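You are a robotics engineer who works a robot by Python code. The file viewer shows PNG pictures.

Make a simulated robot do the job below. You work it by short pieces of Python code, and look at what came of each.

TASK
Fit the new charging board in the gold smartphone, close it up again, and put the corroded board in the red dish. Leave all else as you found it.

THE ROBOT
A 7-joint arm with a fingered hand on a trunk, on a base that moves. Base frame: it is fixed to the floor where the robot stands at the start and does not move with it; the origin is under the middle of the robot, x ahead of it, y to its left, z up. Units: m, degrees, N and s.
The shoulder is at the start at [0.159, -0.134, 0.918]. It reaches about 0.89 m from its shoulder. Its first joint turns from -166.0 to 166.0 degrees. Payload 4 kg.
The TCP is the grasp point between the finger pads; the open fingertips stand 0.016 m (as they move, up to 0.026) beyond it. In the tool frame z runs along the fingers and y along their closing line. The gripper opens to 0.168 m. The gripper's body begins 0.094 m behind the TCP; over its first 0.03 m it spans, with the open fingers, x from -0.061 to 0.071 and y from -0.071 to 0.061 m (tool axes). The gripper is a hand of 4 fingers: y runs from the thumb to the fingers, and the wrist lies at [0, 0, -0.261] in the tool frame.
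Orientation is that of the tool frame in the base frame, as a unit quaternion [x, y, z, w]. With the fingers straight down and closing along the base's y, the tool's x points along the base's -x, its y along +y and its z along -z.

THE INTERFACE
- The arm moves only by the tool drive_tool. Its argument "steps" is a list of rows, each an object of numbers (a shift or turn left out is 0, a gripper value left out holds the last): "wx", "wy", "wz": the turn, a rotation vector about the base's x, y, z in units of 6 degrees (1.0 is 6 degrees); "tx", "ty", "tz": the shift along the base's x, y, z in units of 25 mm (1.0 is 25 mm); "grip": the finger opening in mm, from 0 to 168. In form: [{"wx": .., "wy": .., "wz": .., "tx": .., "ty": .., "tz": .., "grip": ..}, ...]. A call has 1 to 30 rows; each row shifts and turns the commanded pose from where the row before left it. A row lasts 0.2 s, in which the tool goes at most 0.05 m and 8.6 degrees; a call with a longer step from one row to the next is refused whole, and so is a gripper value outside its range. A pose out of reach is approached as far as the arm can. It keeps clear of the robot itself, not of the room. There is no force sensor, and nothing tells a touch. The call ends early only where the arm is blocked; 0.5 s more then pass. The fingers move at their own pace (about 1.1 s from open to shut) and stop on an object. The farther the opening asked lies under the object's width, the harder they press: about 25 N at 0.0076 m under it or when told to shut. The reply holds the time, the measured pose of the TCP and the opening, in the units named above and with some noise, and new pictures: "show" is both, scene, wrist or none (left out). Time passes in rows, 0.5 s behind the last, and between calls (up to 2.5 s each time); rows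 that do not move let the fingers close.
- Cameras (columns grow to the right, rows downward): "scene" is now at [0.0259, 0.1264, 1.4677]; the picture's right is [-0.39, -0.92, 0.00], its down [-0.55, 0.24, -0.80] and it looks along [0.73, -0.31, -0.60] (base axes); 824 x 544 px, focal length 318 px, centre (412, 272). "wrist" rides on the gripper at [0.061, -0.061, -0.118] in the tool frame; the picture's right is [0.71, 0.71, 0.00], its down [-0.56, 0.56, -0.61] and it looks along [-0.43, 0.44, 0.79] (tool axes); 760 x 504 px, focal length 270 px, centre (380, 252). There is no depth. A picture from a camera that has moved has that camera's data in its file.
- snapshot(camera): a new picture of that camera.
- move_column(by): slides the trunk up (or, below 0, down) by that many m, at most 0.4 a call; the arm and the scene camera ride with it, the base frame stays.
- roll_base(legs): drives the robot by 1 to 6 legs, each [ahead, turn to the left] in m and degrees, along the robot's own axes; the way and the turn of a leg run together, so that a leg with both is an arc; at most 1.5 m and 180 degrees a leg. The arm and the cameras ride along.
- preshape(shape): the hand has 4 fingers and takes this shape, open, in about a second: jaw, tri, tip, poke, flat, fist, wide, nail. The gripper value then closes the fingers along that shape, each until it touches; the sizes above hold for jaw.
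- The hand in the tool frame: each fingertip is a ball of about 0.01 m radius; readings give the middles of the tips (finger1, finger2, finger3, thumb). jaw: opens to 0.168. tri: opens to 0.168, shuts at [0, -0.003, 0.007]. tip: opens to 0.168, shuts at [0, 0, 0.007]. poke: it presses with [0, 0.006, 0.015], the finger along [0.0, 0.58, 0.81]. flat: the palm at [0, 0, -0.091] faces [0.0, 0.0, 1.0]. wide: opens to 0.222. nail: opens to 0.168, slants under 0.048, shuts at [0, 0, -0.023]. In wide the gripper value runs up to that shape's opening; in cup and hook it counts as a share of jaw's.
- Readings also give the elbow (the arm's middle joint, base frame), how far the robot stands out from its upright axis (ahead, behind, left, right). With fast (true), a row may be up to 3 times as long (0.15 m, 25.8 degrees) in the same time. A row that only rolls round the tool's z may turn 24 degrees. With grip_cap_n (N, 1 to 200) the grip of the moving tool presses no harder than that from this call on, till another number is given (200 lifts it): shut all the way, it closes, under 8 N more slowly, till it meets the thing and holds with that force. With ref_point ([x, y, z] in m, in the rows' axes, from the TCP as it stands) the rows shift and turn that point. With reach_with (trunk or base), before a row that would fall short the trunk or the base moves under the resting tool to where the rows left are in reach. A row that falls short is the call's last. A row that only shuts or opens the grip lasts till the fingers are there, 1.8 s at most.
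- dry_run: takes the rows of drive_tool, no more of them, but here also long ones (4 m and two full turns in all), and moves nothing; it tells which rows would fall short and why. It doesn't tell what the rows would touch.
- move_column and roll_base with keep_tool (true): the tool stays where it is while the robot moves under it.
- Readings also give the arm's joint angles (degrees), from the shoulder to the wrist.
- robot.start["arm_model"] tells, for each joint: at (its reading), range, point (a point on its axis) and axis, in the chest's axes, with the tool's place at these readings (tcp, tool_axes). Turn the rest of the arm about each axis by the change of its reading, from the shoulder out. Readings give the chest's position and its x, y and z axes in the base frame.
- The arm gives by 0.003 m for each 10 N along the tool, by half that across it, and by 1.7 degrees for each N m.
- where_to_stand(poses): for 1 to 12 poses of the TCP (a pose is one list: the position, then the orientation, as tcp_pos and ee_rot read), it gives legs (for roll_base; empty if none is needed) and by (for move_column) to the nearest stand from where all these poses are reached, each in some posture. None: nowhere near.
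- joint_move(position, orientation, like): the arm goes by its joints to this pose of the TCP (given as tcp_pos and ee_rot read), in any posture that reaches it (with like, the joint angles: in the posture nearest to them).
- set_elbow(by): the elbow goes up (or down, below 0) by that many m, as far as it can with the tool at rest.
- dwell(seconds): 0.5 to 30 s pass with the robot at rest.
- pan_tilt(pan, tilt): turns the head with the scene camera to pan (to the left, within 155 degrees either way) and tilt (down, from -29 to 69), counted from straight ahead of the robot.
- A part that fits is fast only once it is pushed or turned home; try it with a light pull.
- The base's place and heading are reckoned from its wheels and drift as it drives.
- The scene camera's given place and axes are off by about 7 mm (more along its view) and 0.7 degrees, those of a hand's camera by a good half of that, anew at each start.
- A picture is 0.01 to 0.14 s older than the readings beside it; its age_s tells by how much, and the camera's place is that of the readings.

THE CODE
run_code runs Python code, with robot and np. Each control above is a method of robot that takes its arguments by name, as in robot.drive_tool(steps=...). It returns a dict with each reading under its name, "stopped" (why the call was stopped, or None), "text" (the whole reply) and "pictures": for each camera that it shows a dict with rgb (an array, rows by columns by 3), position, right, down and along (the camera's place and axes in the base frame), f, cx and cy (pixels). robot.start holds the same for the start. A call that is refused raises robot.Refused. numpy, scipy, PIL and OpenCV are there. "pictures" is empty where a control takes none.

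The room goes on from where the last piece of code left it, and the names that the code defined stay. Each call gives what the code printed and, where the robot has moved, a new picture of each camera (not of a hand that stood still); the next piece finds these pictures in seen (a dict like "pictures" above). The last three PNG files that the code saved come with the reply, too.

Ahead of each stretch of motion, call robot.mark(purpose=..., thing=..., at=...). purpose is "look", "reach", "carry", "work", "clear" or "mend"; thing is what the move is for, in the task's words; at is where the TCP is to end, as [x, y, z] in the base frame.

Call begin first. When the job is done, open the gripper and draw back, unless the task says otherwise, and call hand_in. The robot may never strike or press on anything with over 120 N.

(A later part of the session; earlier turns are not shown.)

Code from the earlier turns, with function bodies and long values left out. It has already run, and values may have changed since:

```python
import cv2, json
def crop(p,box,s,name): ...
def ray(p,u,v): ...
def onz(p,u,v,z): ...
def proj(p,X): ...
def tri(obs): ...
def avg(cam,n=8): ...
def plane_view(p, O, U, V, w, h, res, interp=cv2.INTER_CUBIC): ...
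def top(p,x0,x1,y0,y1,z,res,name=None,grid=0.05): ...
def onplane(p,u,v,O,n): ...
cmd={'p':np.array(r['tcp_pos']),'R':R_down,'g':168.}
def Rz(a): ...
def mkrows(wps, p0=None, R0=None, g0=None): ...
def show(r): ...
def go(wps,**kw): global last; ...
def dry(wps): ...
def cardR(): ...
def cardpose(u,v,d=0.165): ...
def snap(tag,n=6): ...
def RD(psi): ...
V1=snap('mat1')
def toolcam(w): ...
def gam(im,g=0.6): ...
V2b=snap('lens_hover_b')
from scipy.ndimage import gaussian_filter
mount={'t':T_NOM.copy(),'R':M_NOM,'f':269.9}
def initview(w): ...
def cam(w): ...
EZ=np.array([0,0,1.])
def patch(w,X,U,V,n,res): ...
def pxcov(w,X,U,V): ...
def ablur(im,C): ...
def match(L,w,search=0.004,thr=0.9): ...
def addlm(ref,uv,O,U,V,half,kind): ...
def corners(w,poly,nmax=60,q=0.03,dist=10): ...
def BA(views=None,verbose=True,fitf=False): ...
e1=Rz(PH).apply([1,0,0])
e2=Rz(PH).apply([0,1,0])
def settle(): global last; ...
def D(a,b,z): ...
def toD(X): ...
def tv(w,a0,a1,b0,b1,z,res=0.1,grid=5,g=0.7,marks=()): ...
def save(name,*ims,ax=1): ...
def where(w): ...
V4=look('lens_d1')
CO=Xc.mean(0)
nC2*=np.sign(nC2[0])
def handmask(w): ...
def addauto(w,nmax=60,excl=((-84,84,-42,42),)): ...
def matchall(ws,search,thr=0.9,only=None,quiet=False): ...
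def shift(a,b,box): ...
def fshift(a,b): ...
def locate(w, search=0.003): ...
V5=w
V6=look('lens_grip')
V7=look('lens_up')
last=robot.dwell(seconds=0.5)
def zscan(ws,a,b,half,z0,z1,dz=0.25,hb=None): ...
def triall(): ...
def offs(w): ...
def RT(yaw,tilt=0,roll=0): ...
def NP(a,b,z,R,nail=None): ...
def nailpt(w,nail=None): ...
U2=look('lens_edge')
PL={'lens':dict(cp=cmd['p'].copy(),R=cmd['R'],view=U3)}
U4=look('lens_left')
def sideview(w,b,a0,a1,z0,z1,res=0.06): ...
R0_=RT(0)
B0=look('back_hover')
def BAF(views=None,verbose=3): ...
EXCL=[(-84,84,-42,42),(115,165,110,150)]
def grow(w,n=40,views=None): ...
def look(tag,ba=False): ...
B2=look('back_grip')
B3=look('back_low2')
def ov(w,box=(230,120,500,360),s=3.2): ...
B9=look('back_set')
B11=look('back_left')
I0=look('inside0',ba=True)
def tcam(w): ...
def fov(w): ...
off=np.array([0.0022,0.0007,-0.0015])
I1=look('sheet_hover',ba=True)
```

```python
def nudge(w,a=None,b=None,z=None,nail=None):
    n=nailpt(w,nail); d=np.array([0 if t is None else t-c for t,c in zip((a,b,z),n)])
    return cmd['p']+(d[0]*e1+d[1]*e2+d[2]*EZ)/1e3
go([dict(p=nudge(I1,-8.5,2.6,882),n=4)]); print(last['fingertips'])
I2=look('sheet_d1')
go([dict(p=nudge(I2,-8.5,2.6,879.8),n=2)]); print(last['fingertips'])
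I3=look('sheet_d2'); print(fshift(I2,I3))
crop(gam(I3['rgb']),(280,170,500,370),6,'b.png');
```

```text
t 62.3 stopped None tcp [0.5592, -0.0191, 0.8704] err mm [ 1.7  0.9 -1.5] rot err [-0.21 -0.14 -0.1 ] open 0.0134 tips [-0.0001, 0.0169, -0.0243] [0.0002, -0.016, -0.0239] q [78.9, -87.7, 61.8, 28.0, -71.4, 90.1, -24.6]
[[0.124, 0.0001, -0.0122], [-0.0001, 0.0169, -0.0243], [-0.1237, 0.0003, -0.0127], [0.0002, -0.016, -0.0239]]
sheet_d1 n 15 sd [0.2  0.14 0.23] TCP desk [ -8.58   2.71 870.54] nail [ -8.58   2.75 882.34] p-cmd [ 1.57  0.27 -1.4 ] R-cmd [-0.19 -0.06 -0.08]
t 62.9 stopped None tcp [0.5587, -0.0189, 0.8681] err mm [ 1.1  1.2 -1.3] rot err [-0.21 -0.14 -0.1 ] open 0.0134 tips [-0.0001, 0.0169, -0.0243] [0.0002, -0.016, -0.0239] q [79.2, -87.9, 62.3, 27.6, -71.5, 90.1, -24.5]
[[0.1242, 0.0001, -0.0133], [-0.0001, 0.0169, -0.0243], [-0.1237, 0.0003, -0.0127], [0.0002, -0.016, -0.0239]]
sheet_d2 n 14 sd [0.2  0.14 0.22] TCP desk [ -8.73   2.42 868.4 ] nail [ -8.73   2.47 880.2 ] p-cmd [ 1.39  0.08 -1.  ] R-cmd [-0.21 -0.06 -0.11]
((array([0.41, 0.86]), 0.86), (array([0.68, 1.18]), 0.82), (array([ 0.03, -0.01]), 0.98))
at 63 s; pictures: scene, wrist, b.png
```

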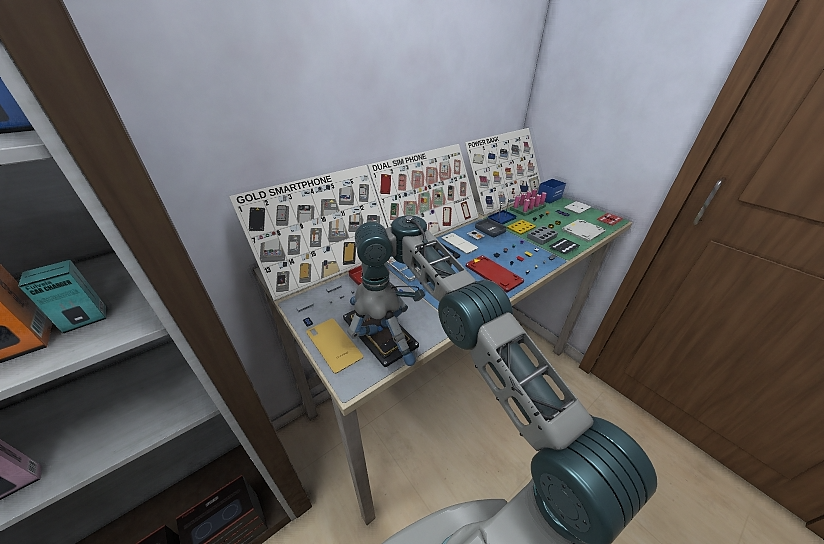

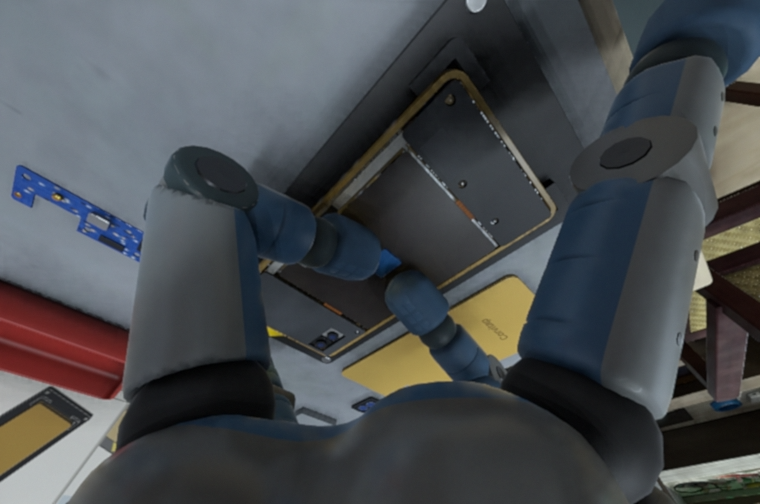

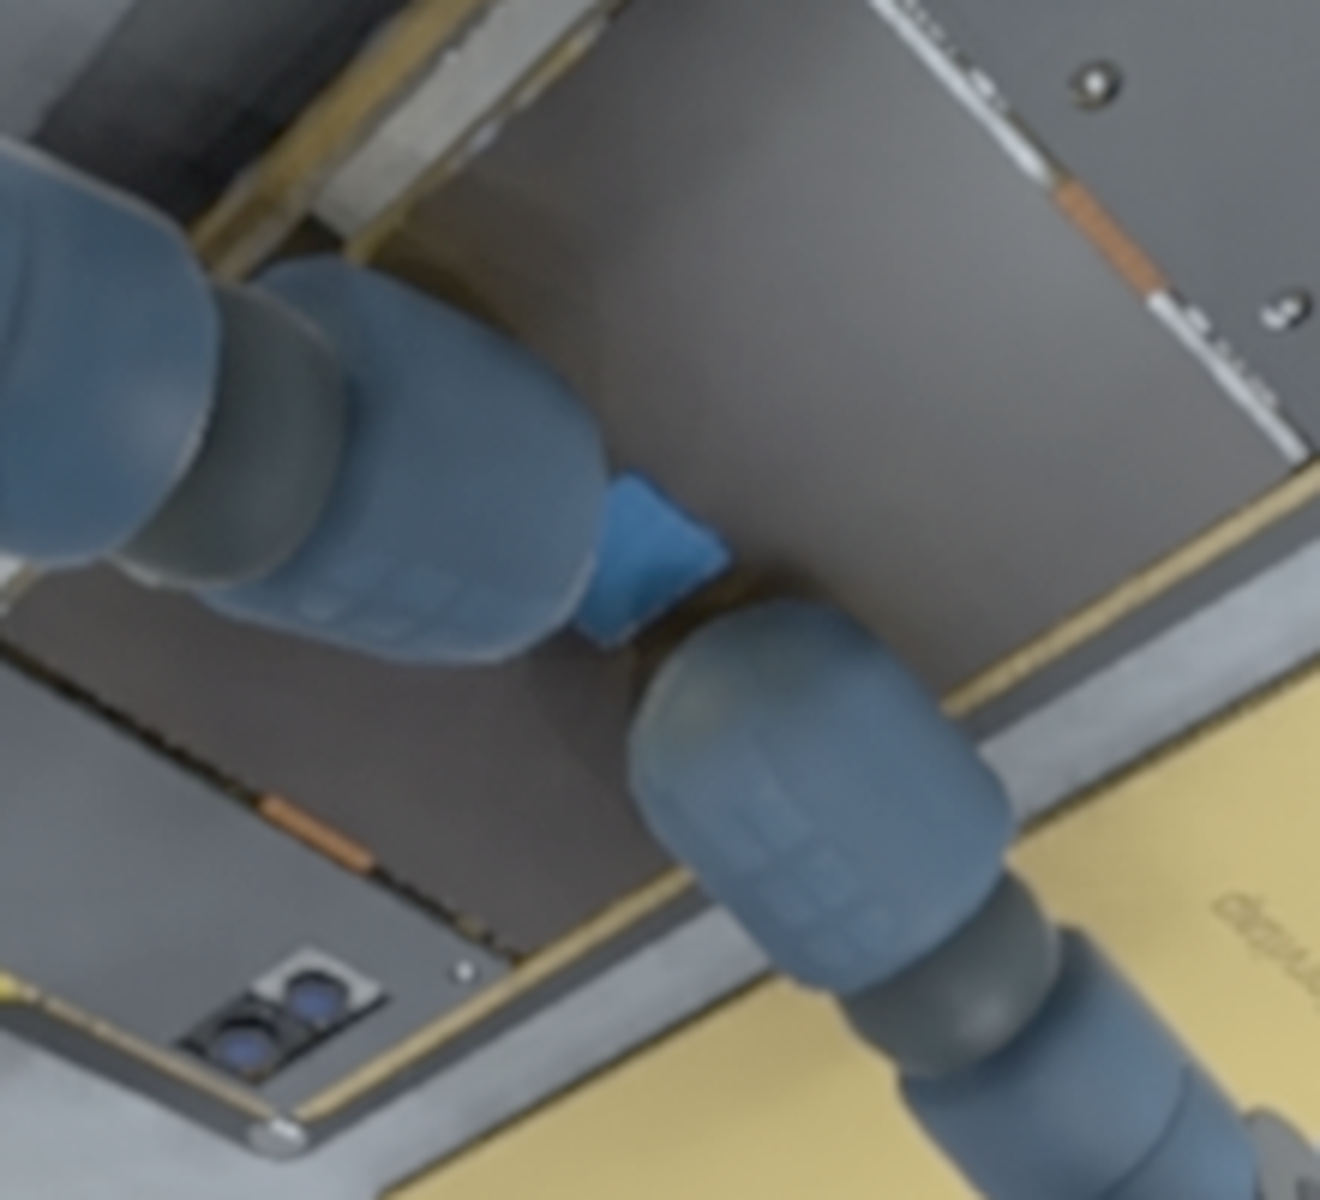

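```python
robot.mark(purpose='work',thing='charging coil sheet of the gold smartphone',at=list(map(float,cmd['p']+[0,0,0.016])))
go([dict(g=0),dict(n=1)],grip_cap_n=5); print(last['fingertips'])
I4=look('sheet_grip')
go([dict(p=cmd['p']+[0,0,0.006],step=0.003),dict(p=cmd['p']+[0,0,0.014],step=0.008)]); print(last['fingertips'])
I5=look('sheet_up')
save('a.png',np.array(crop(gam(I4['rgb']),(280,170,500,370),4,'/tmp/t.png')),np.array(crop(gam(I5['rgb']),(280,170,500,370),4,'/tmp/t.png')))
```

```text
t 64.4 stopped None tcp [0.5602, -0.0181, 0.8687] err mm [ 2.6  2.  -0.7] rot err [-0.18 -0.37  0.13] open 0.0001 tips [0.0001, 0.0085, -0.0244] [0.0005, -0.0073, -0.0246] q [79.2, -88.1, 62.3, 27.4, -71.5, 90.1, -24.4]
[[0.1114, -0.0008, -0.0016], [0.0001, 0.0085, -0.0244], [-0.1138, -0.0003, -0.0047], [0.0005, -0.0073, -0.0246]]
sheet_grip n 15 sd [0.19 0.12 0.22] TCP desk [ -7.9    3.2  868.81] nail [ -7.94   3.24 880.61] p-cmd [ 1.99  1.05 -0.59] R-cmd [-0.11 -0.25  0.01]
t 65.5 stopped None tcp [0.5609, -0.0192, 0.881] err mm [ 3.3  0.9 -2.4] rot err [-0.1  -0.13 -0.21] open 0.0001 tips [-0.0001, 0.008, -0.0245] [0.0005, -0.0073, -0.0246] q [77.5, -86.3, 59.3, 30.5, -70.8, 90.1, -25.1]
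[[0.1021, 0.0002, 0.0026], [-0.0001, 0.008, -0.0245], [-0.1074, 0.0009, 0.0004], [0.0005, -0.0073, -0.0246]]
sheet_up n 17 sd [0.19 0.15 0.22] TCP desk [ -8.28   1.91 881.28] nail [ -8.28   1.94 893.08] p-cmd [ 1.95 -0.3  -2.12] R-cmd [-0.16 -0.08 -0.15]
at 66 s; pictures: scene, wrist, t.png, a.png
```

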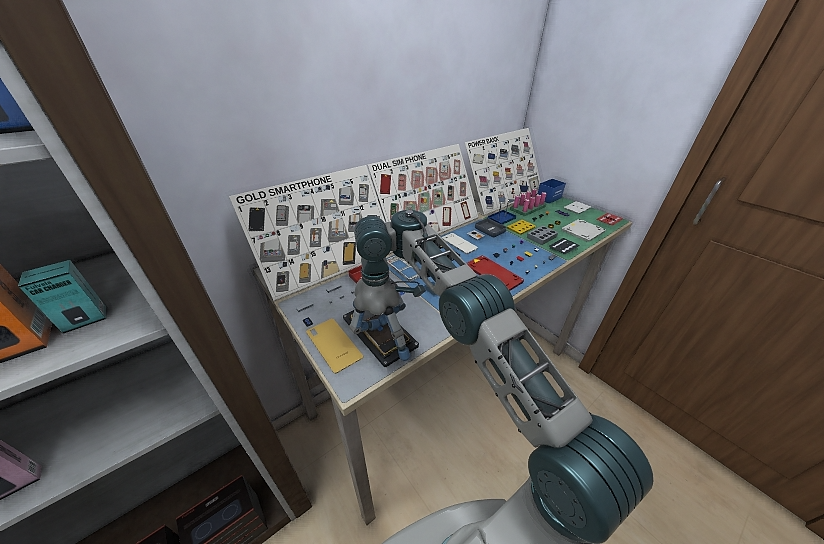

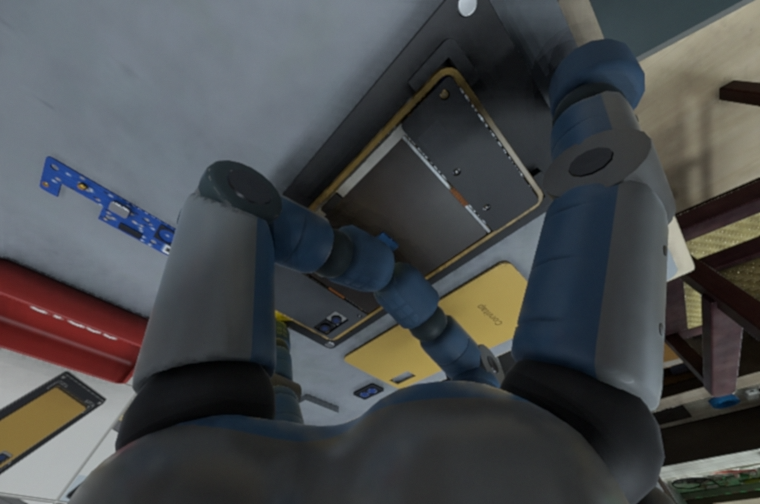

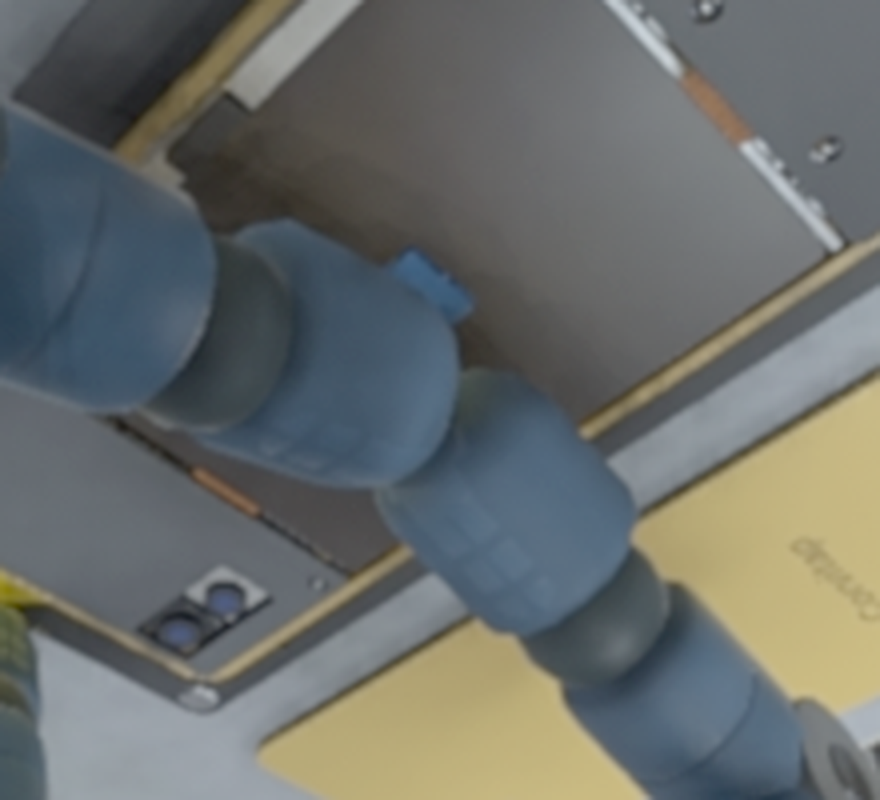

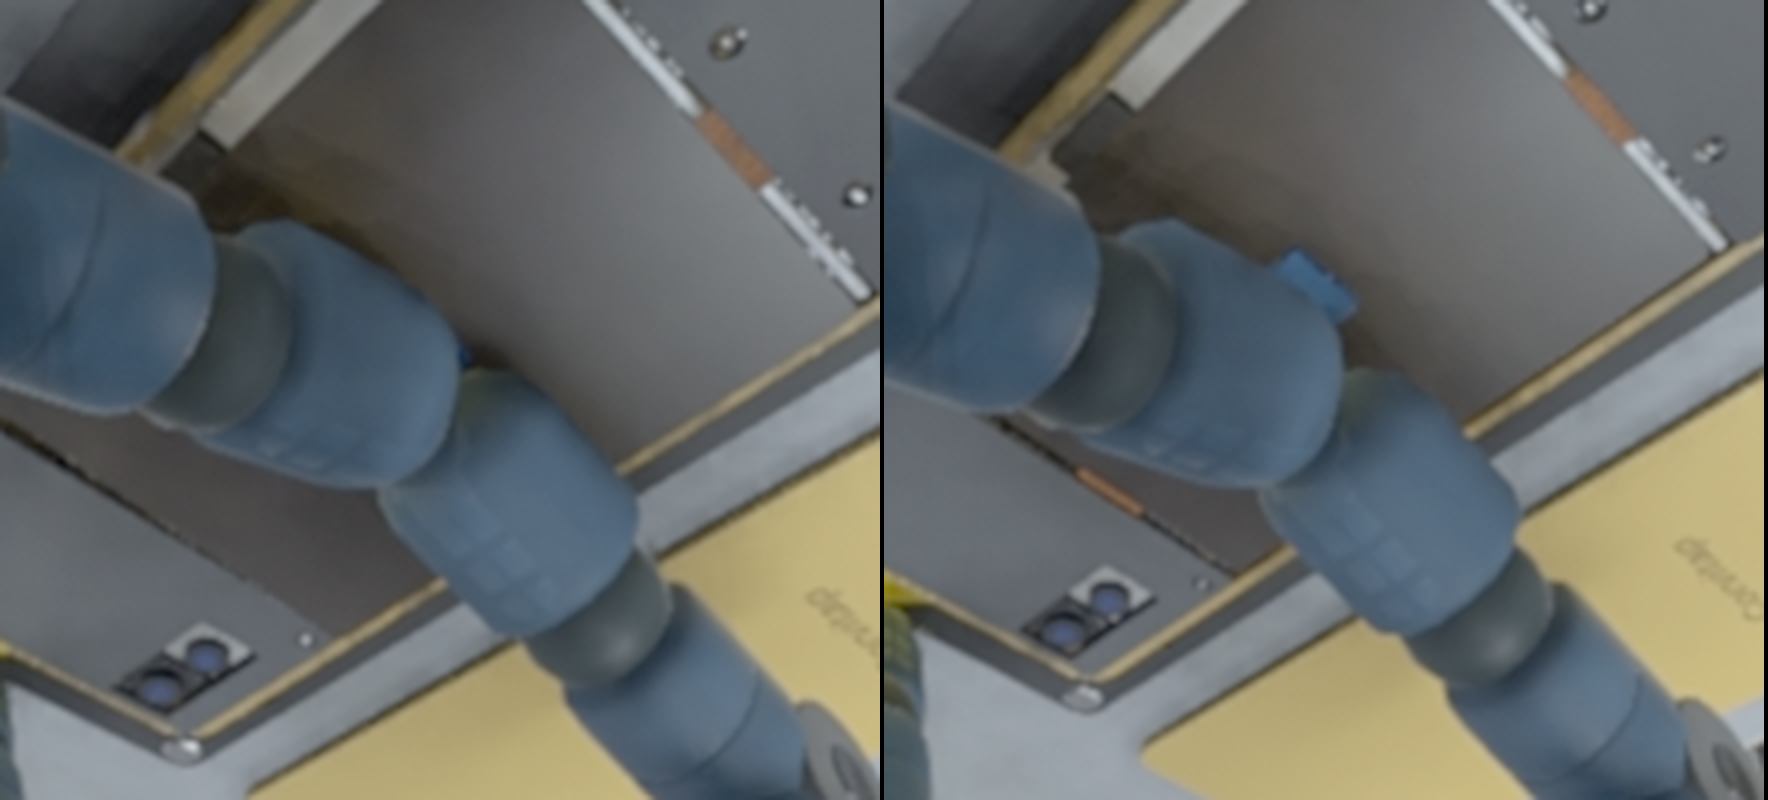

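```python
def tipfit(w,ref,which):
    # shift of a fingertip against a reference picture, as (y,z) in mm in the tool frame
    t0=ref['tips'][which].copy(); t0[0]=0; c=tcam(ref); uv=proj(c,t0)[0]
    J=np.stack([(proj(c,t0+d)[0]-uv) for d in([0,1e-3,0],[0,0,1e-3])],1)
    def blue(w):
        r_=w['rgb'].astype(np.float32); x=(r_[...,2]-r_[...,0])/(r_.sum(2)+10); return gaussian_filter(np.clip((x-0.06)/0.05,0,1),1)
    x0,y0=int(uv[0])-(22 if which==1 else 12),int(uv[1])-(26 if which==1 else 30); x1,y1=x0+(52 if which==1 else 42),y0+(52 if which==1 else 58)
    s=cv2.matchTemplate(blue(w)[y0-30:y1+30,x0-30:x1+30],blue(ref)[y0:y1,x0:x1],cv2.TM_SQDIFF); i,j=np.unravel_index(s.argmin(),s.shape)
    if i in(0,60) or j in(0,60): return None
    d=np.array([j-30+(s[i,j-1]-s[i,j+1])/(2*(s[i,j-1]+s[i,j+1]-2*s[i,j])),i-30+(s[i-1,j]-s[i+1,j])/(2*(s[i-1,j]+s[i+1,j]-2*s[i,j]))])
    X=onplane(c,*(uv+d),[0,0,0],np.array([1,0,0.])); return np.round(X[1:]*1e3,2)
for nm,w in [('41',V4),('41c',V5),('29.5',V2b),('31.7',U4),('lens',V6),('lens2N',U2),('13.4',I2),('13.4c',I3),('shut',I4),('shut',I5),('ov',I1),('B2',B2)]:
    print(nm,tipfit(w,V7,1),tipfit(w,V7,3),w['tips'][[1,3]][:,1:].ravel()*1e3)
save('a.png',tv(I5,-65,45,-45,45,880.7,0.14,5,g=0.6),tv(I1,-65,45,-45,45,880.7,0.14,5,g=0.6))
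```

```text
41 [ 36.97 -27.01] [-31.76 -24.3 ] [ 29.6 -22.8 -30.5 -22.5]
41c [ 36.6  -26.34] [-31.57 -24.86] [ 29.6 -22.8 -30.5 -22.5]
29.5 [ 30.43 -26.66] [-28.05 -28.34] [ 23.3 -23.2 -24.4 -24.2]
31.7 [ 32.38 -26.35] [-27.09 -24.65] [ 26.  -23.  -26.3 -22.9]
lens [ 20.34 -21.62] [-19.77 -22.65] [ 19.9 -22.7 -19.6 -22.4]
lens2N [ 19.6  -21.39] [-18.15 -21.41] [ 20.1 -23.  -19.7 -21.7]
13.4 [ 23.97 -25.89] [-14.67 -22.79] [ 16.9 -24.3 -16.  -23.9]
13.4c [ 23.07 -25.88] [-14.47 -23.3 ] [ 16.9 -24.3 -16.  -23.9]
shut [  8.97 -24.25] [ -7.98 -25.24] [  8.5 -24.4  -7.3 -24.6]
shut [  8.21 -24.4 ] [ -7.9  -26.27] [  8.  -24.5  -7.3 -24.6]
ov [ 23.41 -28.99] [-16.79 -29.79] [ 15.3 -26.7 -12.7 -26. ]
B2 [ 23.57 -26.81] [-15.83 -24.76] [ 34.8 -17.  -34.9 -17.6]
at 66 s; pictures: a.png
```

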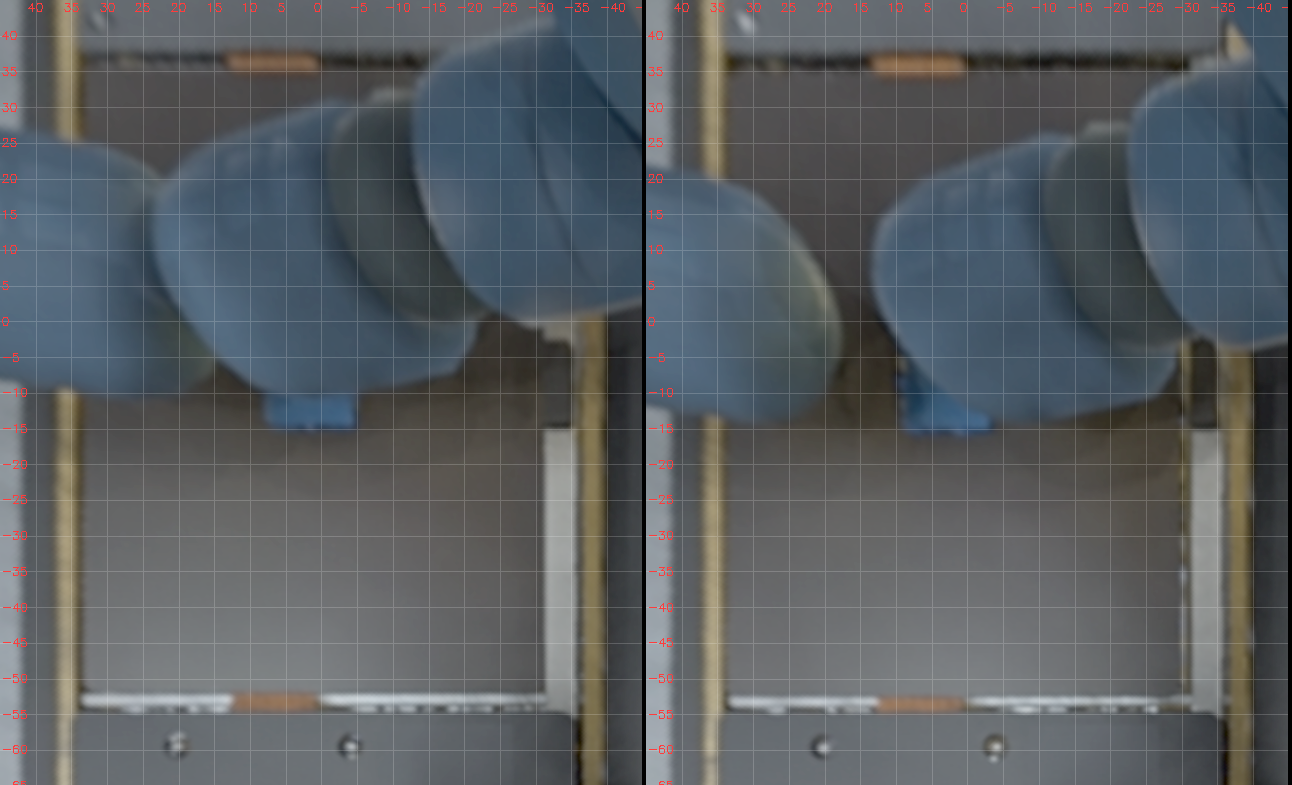

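```python
robot.mark(purpose='mend',thing='charging coil sheet of the gold smartphone',at=list(map(float,NP(-7.9,1.8,880,R0_))))
p=I3['cp']+(0.8*e1-0.7*e2)/1e3
go([dict(g=11),dict(p=p+[0,0,0.004],step=0.004),dict(p=p-[0,0,0.0005],n=3)],grip_cap_n=200); print(last['fingertips'])
I6=look('sheet_d3')
go([dict(g=1.5),dict(n=3)]); print(last['fingertips'])
I7=look('sheet_grip2')
def cr(w,box=(300,200,480,340),s=4.8): return np.array(crop(gam(w['rgb']),box,s,'/tmp/t.png'))
save('a.png',cr(I6),cr(I7))
```

```text
t 67.6 stopped None tcp [0.5617, -0.0193, 0.8673] err mm [ 3.1  1.3 -1.6] rot err [-0.11 -0.01  0.02] open 0.0103 tips [0.0002, 0.0155, -0.023] [0.0002, -0.0147, -0.0245] q [79.1, -87.8, 62.6, 27.3, -71.6, 90.1, -24.4]
[[0.1242, 0.0004, -0.0124], [0.0002, 0.0155, -0.023], [-0.124, -0.0003, -0.0115], [0.0002, -0.0147, -0.0245]]
 BA sheet_d3 21 px 0.07 sd [0.12 0.1  0.14] TCP [ -8.09   1.8  867.36] p-cmd [ 1.21  0.12 -1.54] R-cmd [-0.15 -0.05 -0.06]
sheet_d3 n 12 sd [0.19 0.14 0.21] TCP desk [ -8.09   1.8  867.36] nail [ -8.09   1.84 879.16] p-cmd [ 1.21  0.12 -1.54] R-cmd [-0.15 -0.05 -0.06]
t 68.9 stopped None tcp [0.5607, -0.0184, 0.8682] err mm [ 2.1  2.2 -0.7] rot err [-0.07 -0.36 -0.21] open 0.0035 tips [0.0002, 0.0113, -0.0223] [0.0003, -0.0113, -0.0224] q [78.9, -87.7, 62.5, 27.3, -71.5, 90.1, -24.5]
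[[0.1125, 0.0004, -0.0025], [0.0002, 0.0113, -0.0223], [-0.1145, 0.0003, -0.005], [0.0003, -0.0113, -0.0224]]
sheet_grip2 n 15 sd [0.09 0.06 0.17] TCP desk [ -7.31   2.39 867.48] nail [ -7.33   2.41 879.28] p-cmd [ 1.81  0.89 -1.42] R-cmd [-0.09 -0.12 -0.07]
at 69 s; pictures: scene, wrist, t.png, a.png
```

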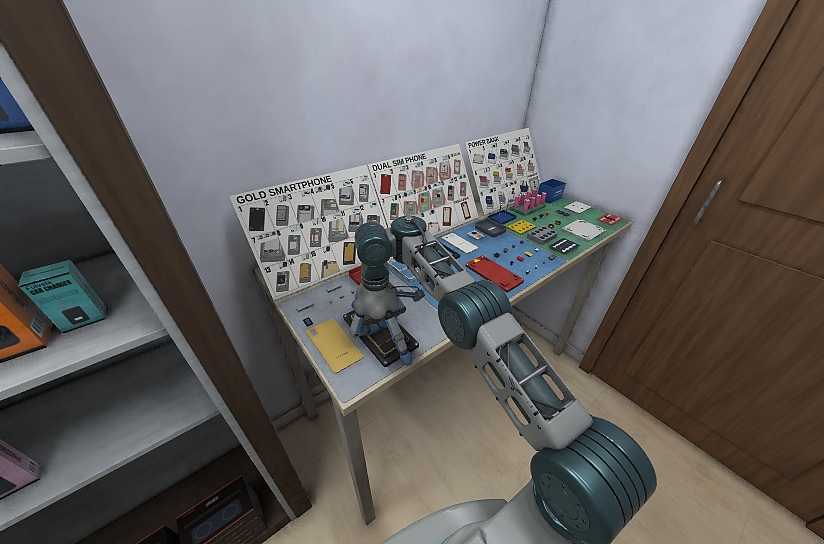

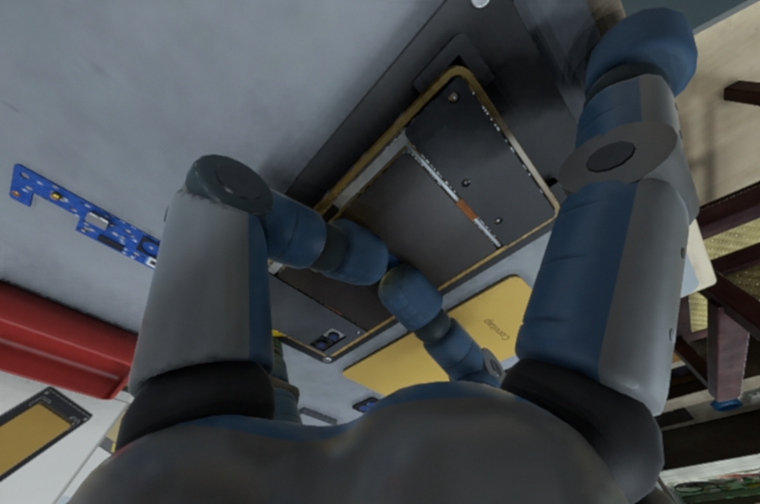

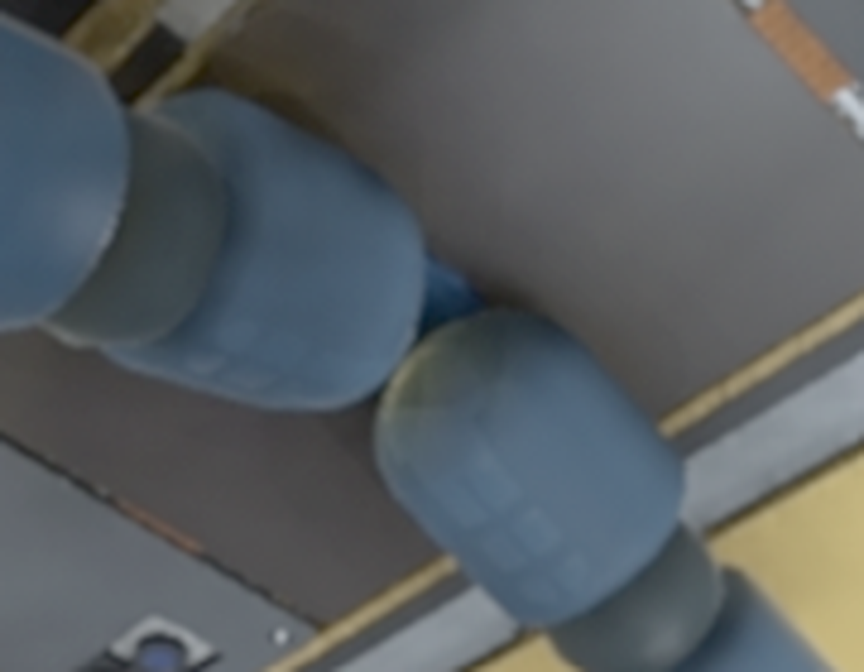

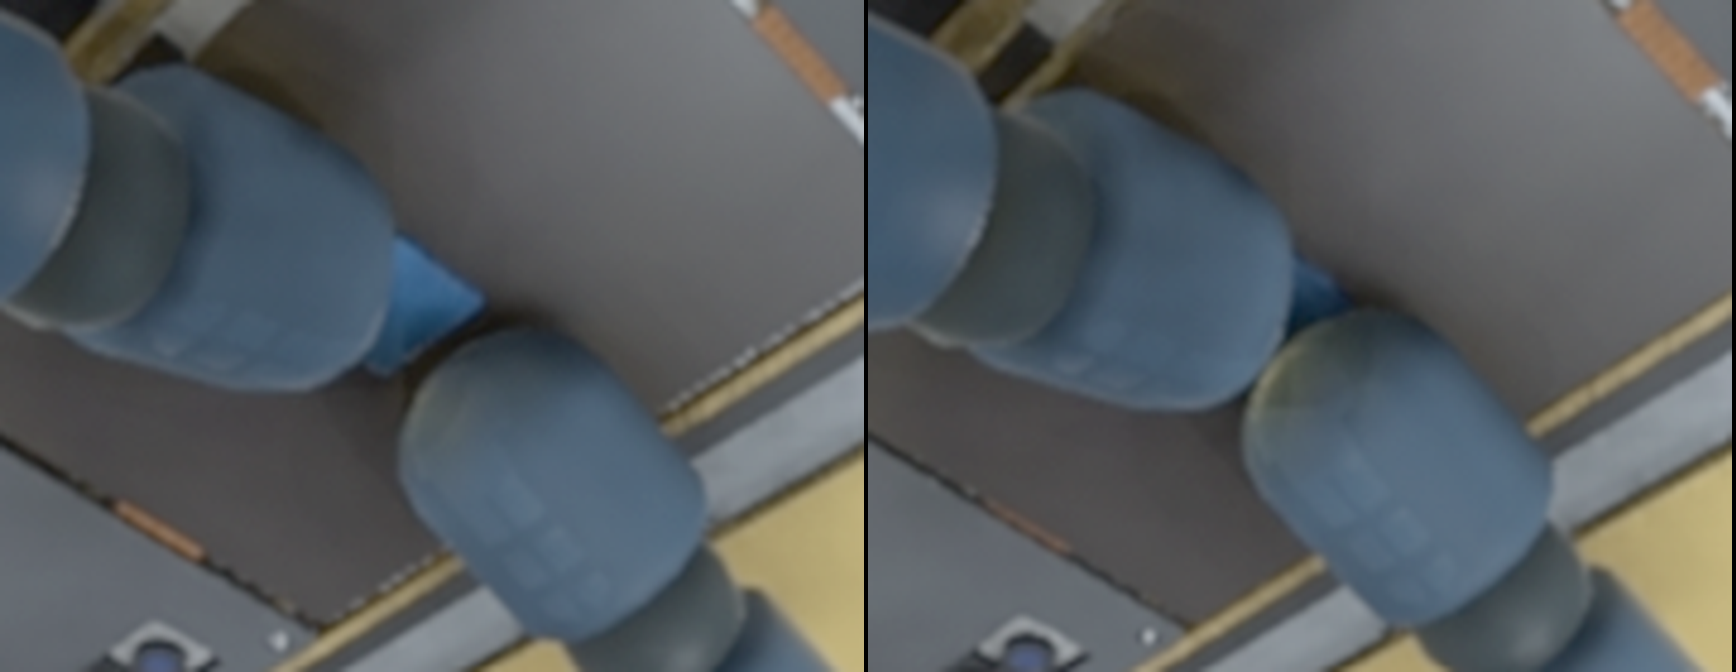

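```python
go([dict(p=cmd['p']+[0,0,0.006],step=0.003),dict(p=cmd['p']+[0,0,0.022],step=0.008)]); print(last['fingertips'])
I8=look('sheet_up2')
PL['sheet']=dict(grip=I7,lift=I8,orig=[I0,I1])
```

```text
t 70.2 stopped None tcp [0.5594, -0.0211, 0.8894] err mm [ 0.8 -0.5 -1.5] rot err [-0.08 -0.24  0.02] open 0.0029 tips [0.0002, 0.0113, -0.0223] [0.0003, -0.0113, -0.0224] q [76.6, -85.2, 57.5, 32.3, -70.6, 90.1, -25.6]
[[0.1096, 0.0003, -0.0005], [0.0002, 0.0113, -0.0223], [-0.1036, -0.0001, 0.0016], [0.0003, -0.0113, -0.0224]]
sheet_up2 n 19 sd [0.09 0.08 0.17] TCP desk [ -8.43   1.28 888.86] nail [ -8.44   1.31 900.66] p-cmd [ 1.02 -0.47 -2.04] R-cmd [-0.13 -0.1  -0.02]
at 70 s; pictures: scene, wrist
```

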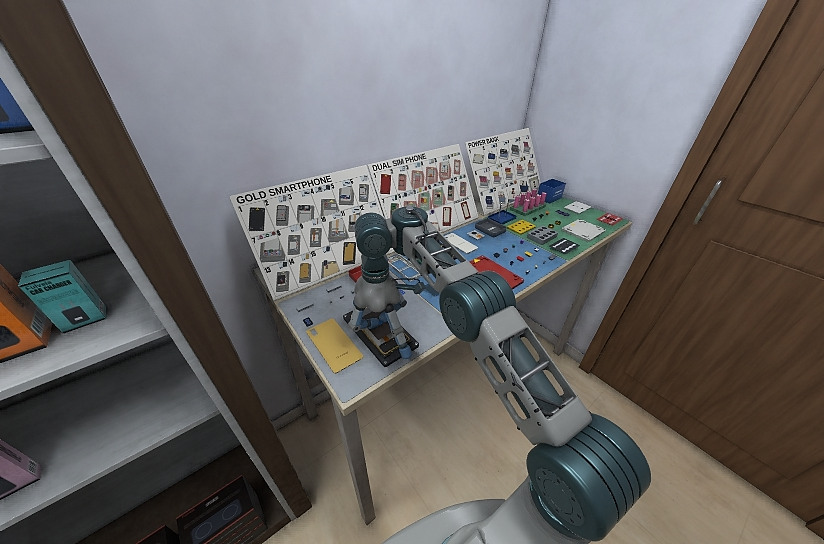

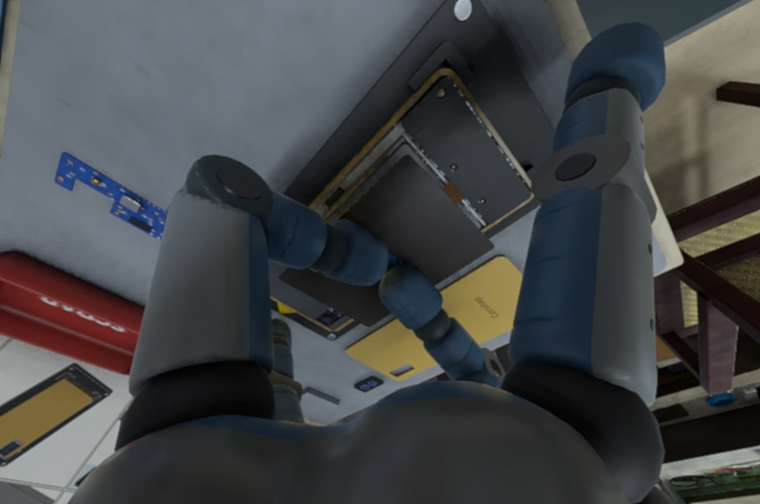

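```python
save('a.png',*[tv(w,160,240,70,160,866,0.17,5,g=0.6) for w in (V1,U4,V2b)])
save('b.png',*[tv(w,160,245,-35,65,866,0.17,5,g=0.6) for w in (V1,V7)])
```

```text
at 70 s; pictures: a.png, b.png
```

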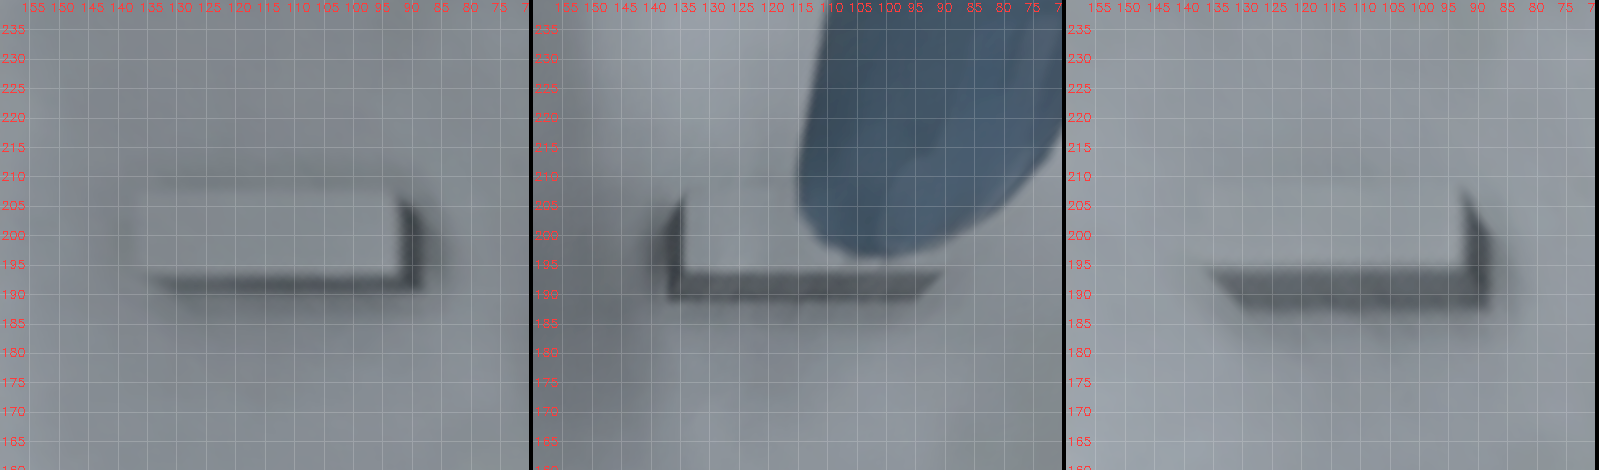

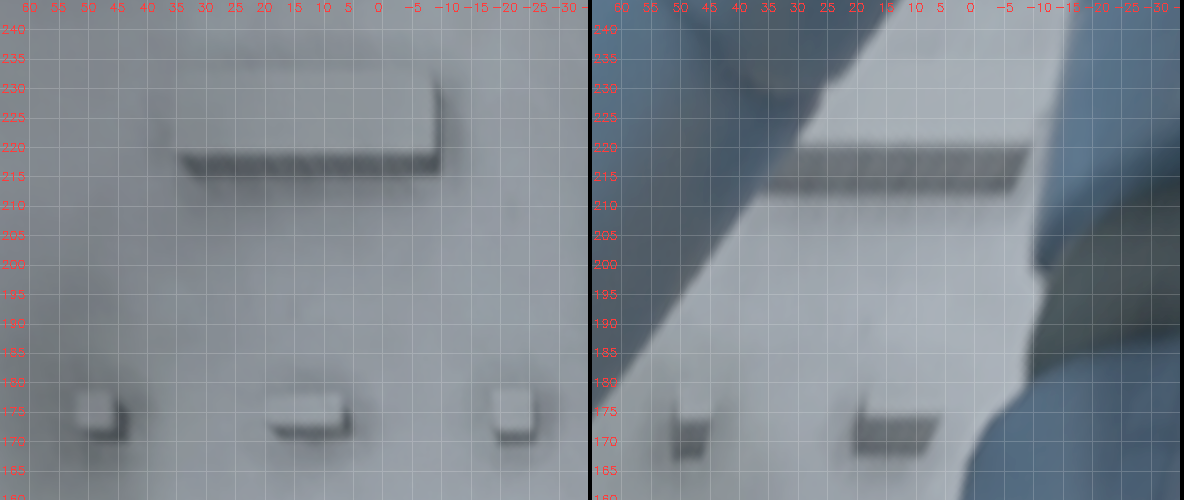

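```python
RS2=RT(-125,4)
off=np.array([0.0018,0.001,-0.0015])
def clear_card(p,R,pts=([0,.092,-.05],[0,-.092,-.05],[0,.085,-.038],[0,-.085,-.038],[.133,0,-.01],[-.133,0,-.01],[.09,0,-.04],[-.09,0,-.04],[.08,-.08,-.12])):
    return [(np.round(toD(p+R.apply(q))).astype(int).tolist(),int(((CO-(p+R.apply(q)))@nC2)*1e3)) for q in pts]
print(clear_card(NP(200,113.5,868,RS2),RS2))
wps=[dict(p=NP(20,20,918,RT(-20))-off,R=RT(-20)),dict(p=NP(180,105,912,RT(-115,3))-off,R=RT(-115,3)),dict(p=NP(200,113.5,895,RS2)-off,R=RS2,n=2),dict(p=NP(200,113.5,876,RS2)-off,step=0.01)]
dry(wps)
```

```text
[([277, 63, 906], 20), ([126, 168, 906], 151), ([271, 66, 894], 19), ([131, 164, 894], 140), ([276, 222, 857], -2), ([124, 5, 875], 136), ([253, 189, 890], 33), ([150, 42, 902], 128), ([185, 231, 970], 133)]
every row is in reach
fingertips at the last pose, as now bent (base frame): [[0.77, 0.242, 0.856], [0.743, 0.137, 0.887], [0.697, 0.042, 0.869], [0.723, 0.145, 0.887]]
at 70 s; pictures: scene, wrist
```

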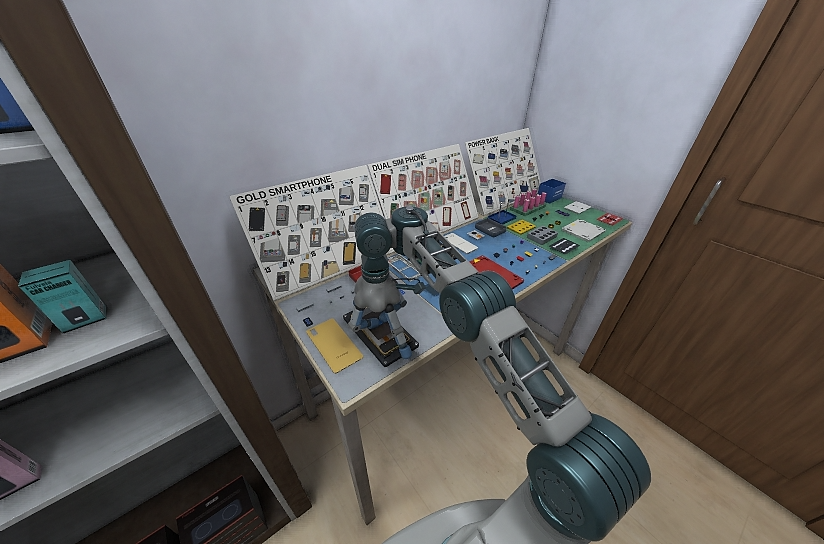

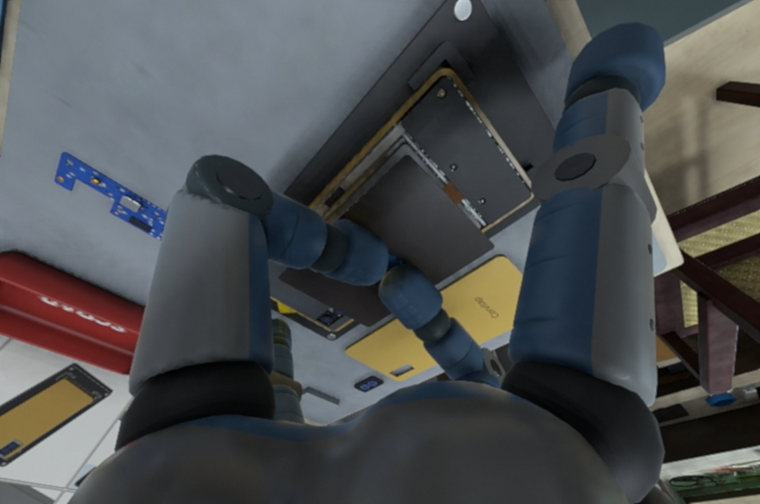

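```python
robot.mark(purpose='carry',thing='charging coil sheet of the gold smartphone',at=list(map(float,NP(200,113.5,868.5,RS2))))
go(wps,grip_cap_n=2); print(last['fingertips'])
EXCL.append((145,260,52,172))
I9=look('sheet_over')
```

```text
t 74.4 stopped None tcp [0.7335, 0.141, 0.863] err mm [ 3.2  2.1 -2.7] rot err [-0.12 -0.03  0.16] open 0.0024 tips [-0.0002, 0.0121, -0.0235] [0.0003, -0.0113, -0.0224] q [-4.2, -8.4, 69.7, 14.5, -24.2, 98.8, 56.7]
[[0.1193, 0.0003, -0.0082], [-0.0002, 0.0121, -0.0235], [-0.1142, -0.0001, -0.0048], [0.0003, -0.0113, -0.0224]]
 BA sheet_over 18 px 0.07 sd [0.25 0.11 0.1 ] TCP [201.34 114.74 863.39] p-cmd [ 3.06  3.32 -2.34] R-cmd [-0.17 -0.06  0.24]
sheet_over n 8 sd [0.25 0.09 0.06] TCP desk [201.34 114.74 863.39] nail [201.8  115.46 875.16] p-cmd [ 3.06  3.32 -2.34] R-cmd [-0.17 -0.06  0.24]
at 74 s; pictures: scene, wrist
```

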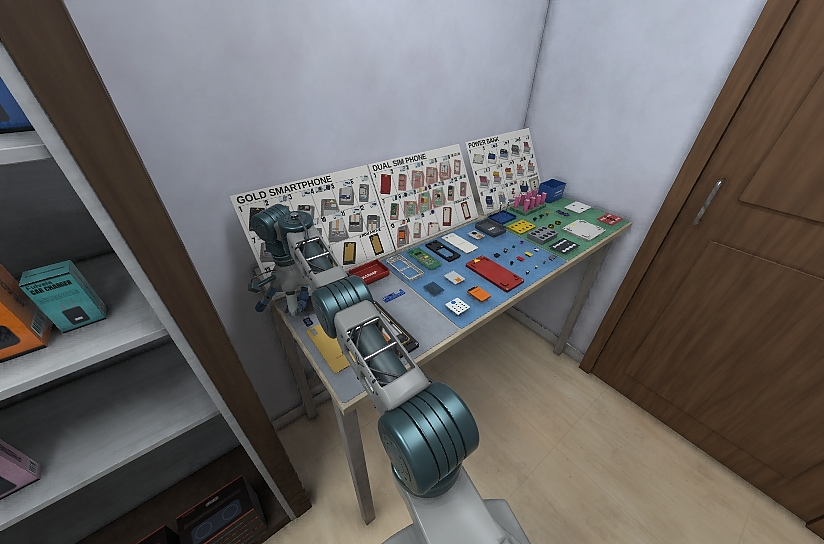

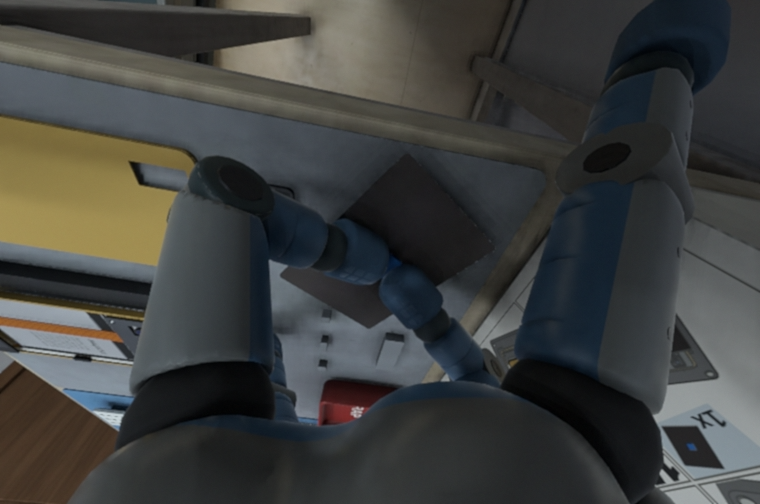

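```python
go([dict(p=nudge(I9,200,113.5,872),n=2),dict(p=nudge(I9,200,113.5,869),n=2)]); print(last['fingertips'])
I10=look('sheet_set'); print(shift(I9,I10,(395,148,425,175)),shift(I9,I10,(475,230,500,260)),shift(I9,I10,(352,312,385,334)))
PL['sheet'].update(cp=cmd['p'].copy(),R=cmd['R'],view=I10)
robot.mark(purpose='clear',thing='charging coil sheet of the gold smartphone',at=list(map(float,cmd['p']+[0,0,0.035])))
go([dict(g=12),dict(p=cmd['p']+[0,0,0.005]),dict(p=cmd['p']+[0,0,0.035],step=0.015,g=36)],grip_cap_n=200)
I11=look('sheet_left'); PL['sheet']['after']=I11
save('a.png',tv(I11,140,265,45,180,868,0.15,10,g=0.6))
```

```text
t 75.4 stopped None tcp [0.7314, 0.138, 0.8581] err mm [ 2.3  1.5 -1.5] rot err [-0.12 -0.03  0.16] open 0.0025 tips [-0.0005, 0.0121, -0.0224] [0.0003, -0.0113, -0.0224] q [-0.4, -12.5, 69.8, 15.6, -27.8, 97.6, 60.7]
[[0.1193, 0.0003, -0.0082], [-0.0005, 0.0121, -0.0224], [-0.1142, -0.0001, -0.0048], [0.0003, -0.0113, -0.0224]]
 BA sheet_set 21 px 0.05 sd [0.21 0.1  0.12] TCP [198.59 111.22 857.32] p-cmd [ 2.54  1.56 -2.25] R-cmd [-0.18 -0.11  0.24]
sheet_set n 6 sd [0.27 0.15 0.16] TCP desk [198.59 111.22 857.32] nail [199.05 111.94 869.09] p-cmd [ 2.54  1.56 -2.25] R-cmd [-0.18 -0.11  0.24]
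(array([0.77, 2.3 ]), 0.83) (array([-0.17,  0.32]), 0.69) None
t 77.3 stopped None tcp [0.7307, 0.1369, 0.8929] err mm [ 1.6  0.4 -1.7] rot err [-0.03  0.03 -0.1 ] open 0.0358 tips [0.0006, 0.0279, -0.023] [0.0003, -0.0285, -0.0231] q [-8.5, -3.3, 66.5, 14.9, -17.7, 101.3, 49.3]
sheet_left n 14 sd [0.15 0.12 0.15] TCP desk [198.46 111.93 892.41] nail [198.95 112.61 904.18] p-cmd [ 2.24  2.21 -2.15] R-cmd [-0.04  0.05  0.08]
at 77 s; pictures: scene, wrist, a.png
```

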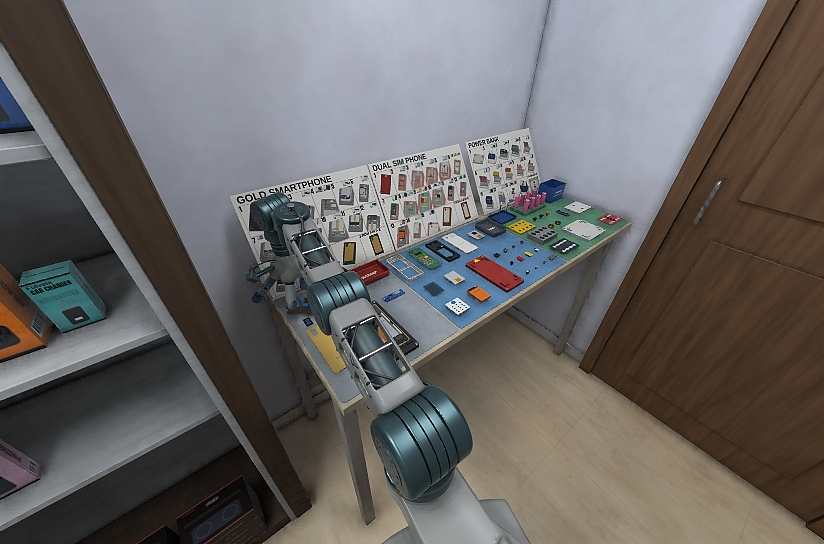

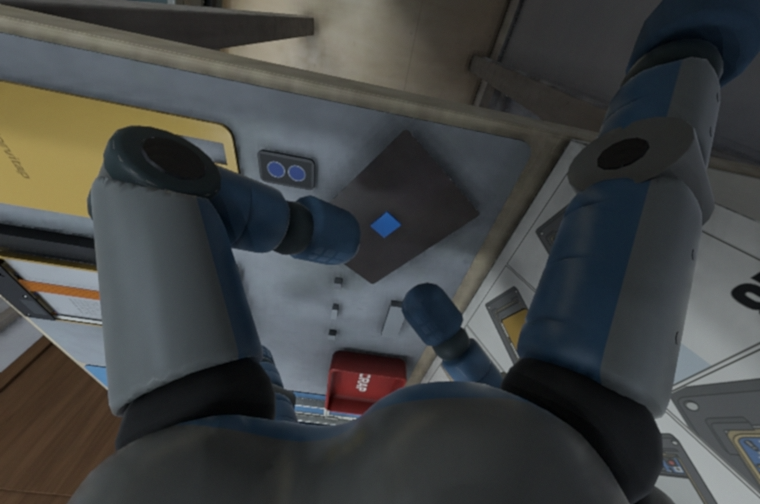

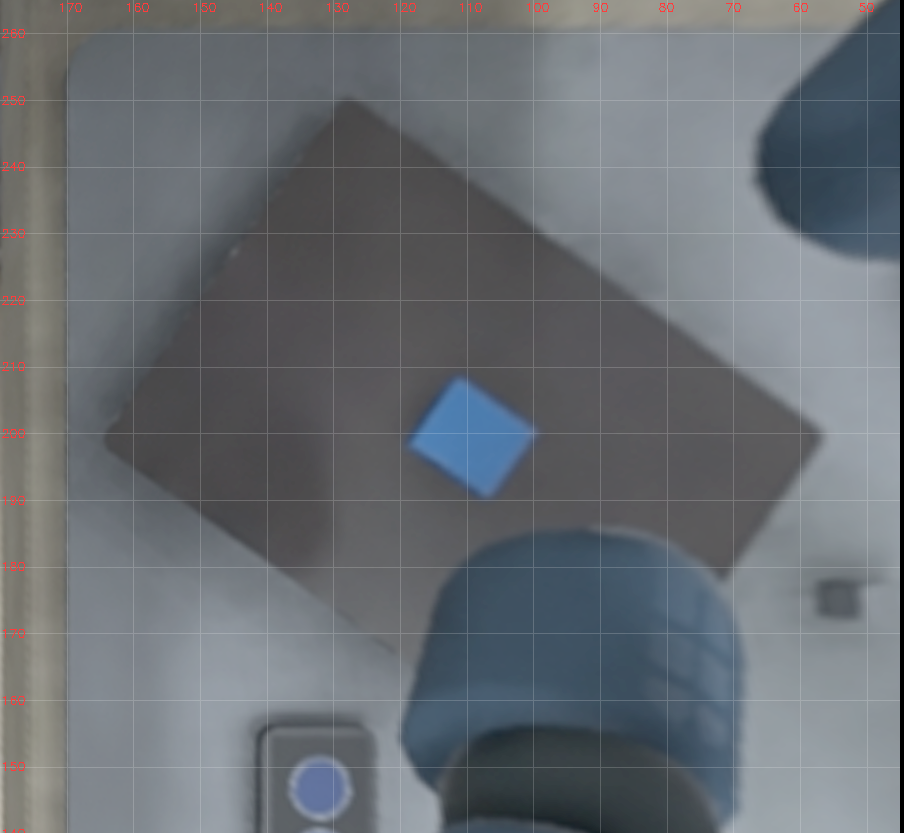

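```python
R9=RT(-90)
off=np.array([0.002,0.0015,-0.0018])
robot.mark(purpose='reach',thing='upper inner cover of the gold smartphone',at=list(map(float,NP(56.5,0,880,R9))))
go([dict(p=NP(150,75,920,RT(-112,2))-off,R=RT(-112,2)),dict(p=NP(56.5,0,912,R9)-off,R=R9),dict(p=NP(56.5,0,900,R9)-off,n=2)])
T0=look('top_hover',ba=True)
save('a.png',tv(T0,-90,90,-45,45,880.5,0.14,5,g=0.6),tv(I0,-90,90,-45,45,880.5,0.14,5,g=0.6))
crop(gam(T0['rgb'],0.55),(300,130,500,330),6,'b.png');
```

```text
t 79.2 stopped None tcp [0.6229, -0.007, 0.8886] err mm [ 2.2  0.2 -1.4] rot err [ 0.02 -0.16 -0.26] open 0.036 tips [0.0006, 0.0279, -0.023] [0.0003, -0.0285, -0.0231] q [54.6, -61.6, 56.8, 33.1, -67.8, 89.9, 60.3]
 BA top_hover 69 px 0.11 sd [0.07 0.09 0.08] TCP [ 56.85  -1.87 889.33] p-cmd [ 2.81 -0.21 -0.67] R-cmd [ 0.05 -0.06 -0.22]
top_hover n 51 sd [0.07 0.08 0.07] TCP desk [ 56.85  -1.87 889.33] nail [ 56.84  -1.87 901.13] p-cmd [ 2.81 -0.21 -0.67] R-cmd [ 0.05 -0.06 -0.22]
at 79 s; pictures: scene, wrist, a.png, b.png
```

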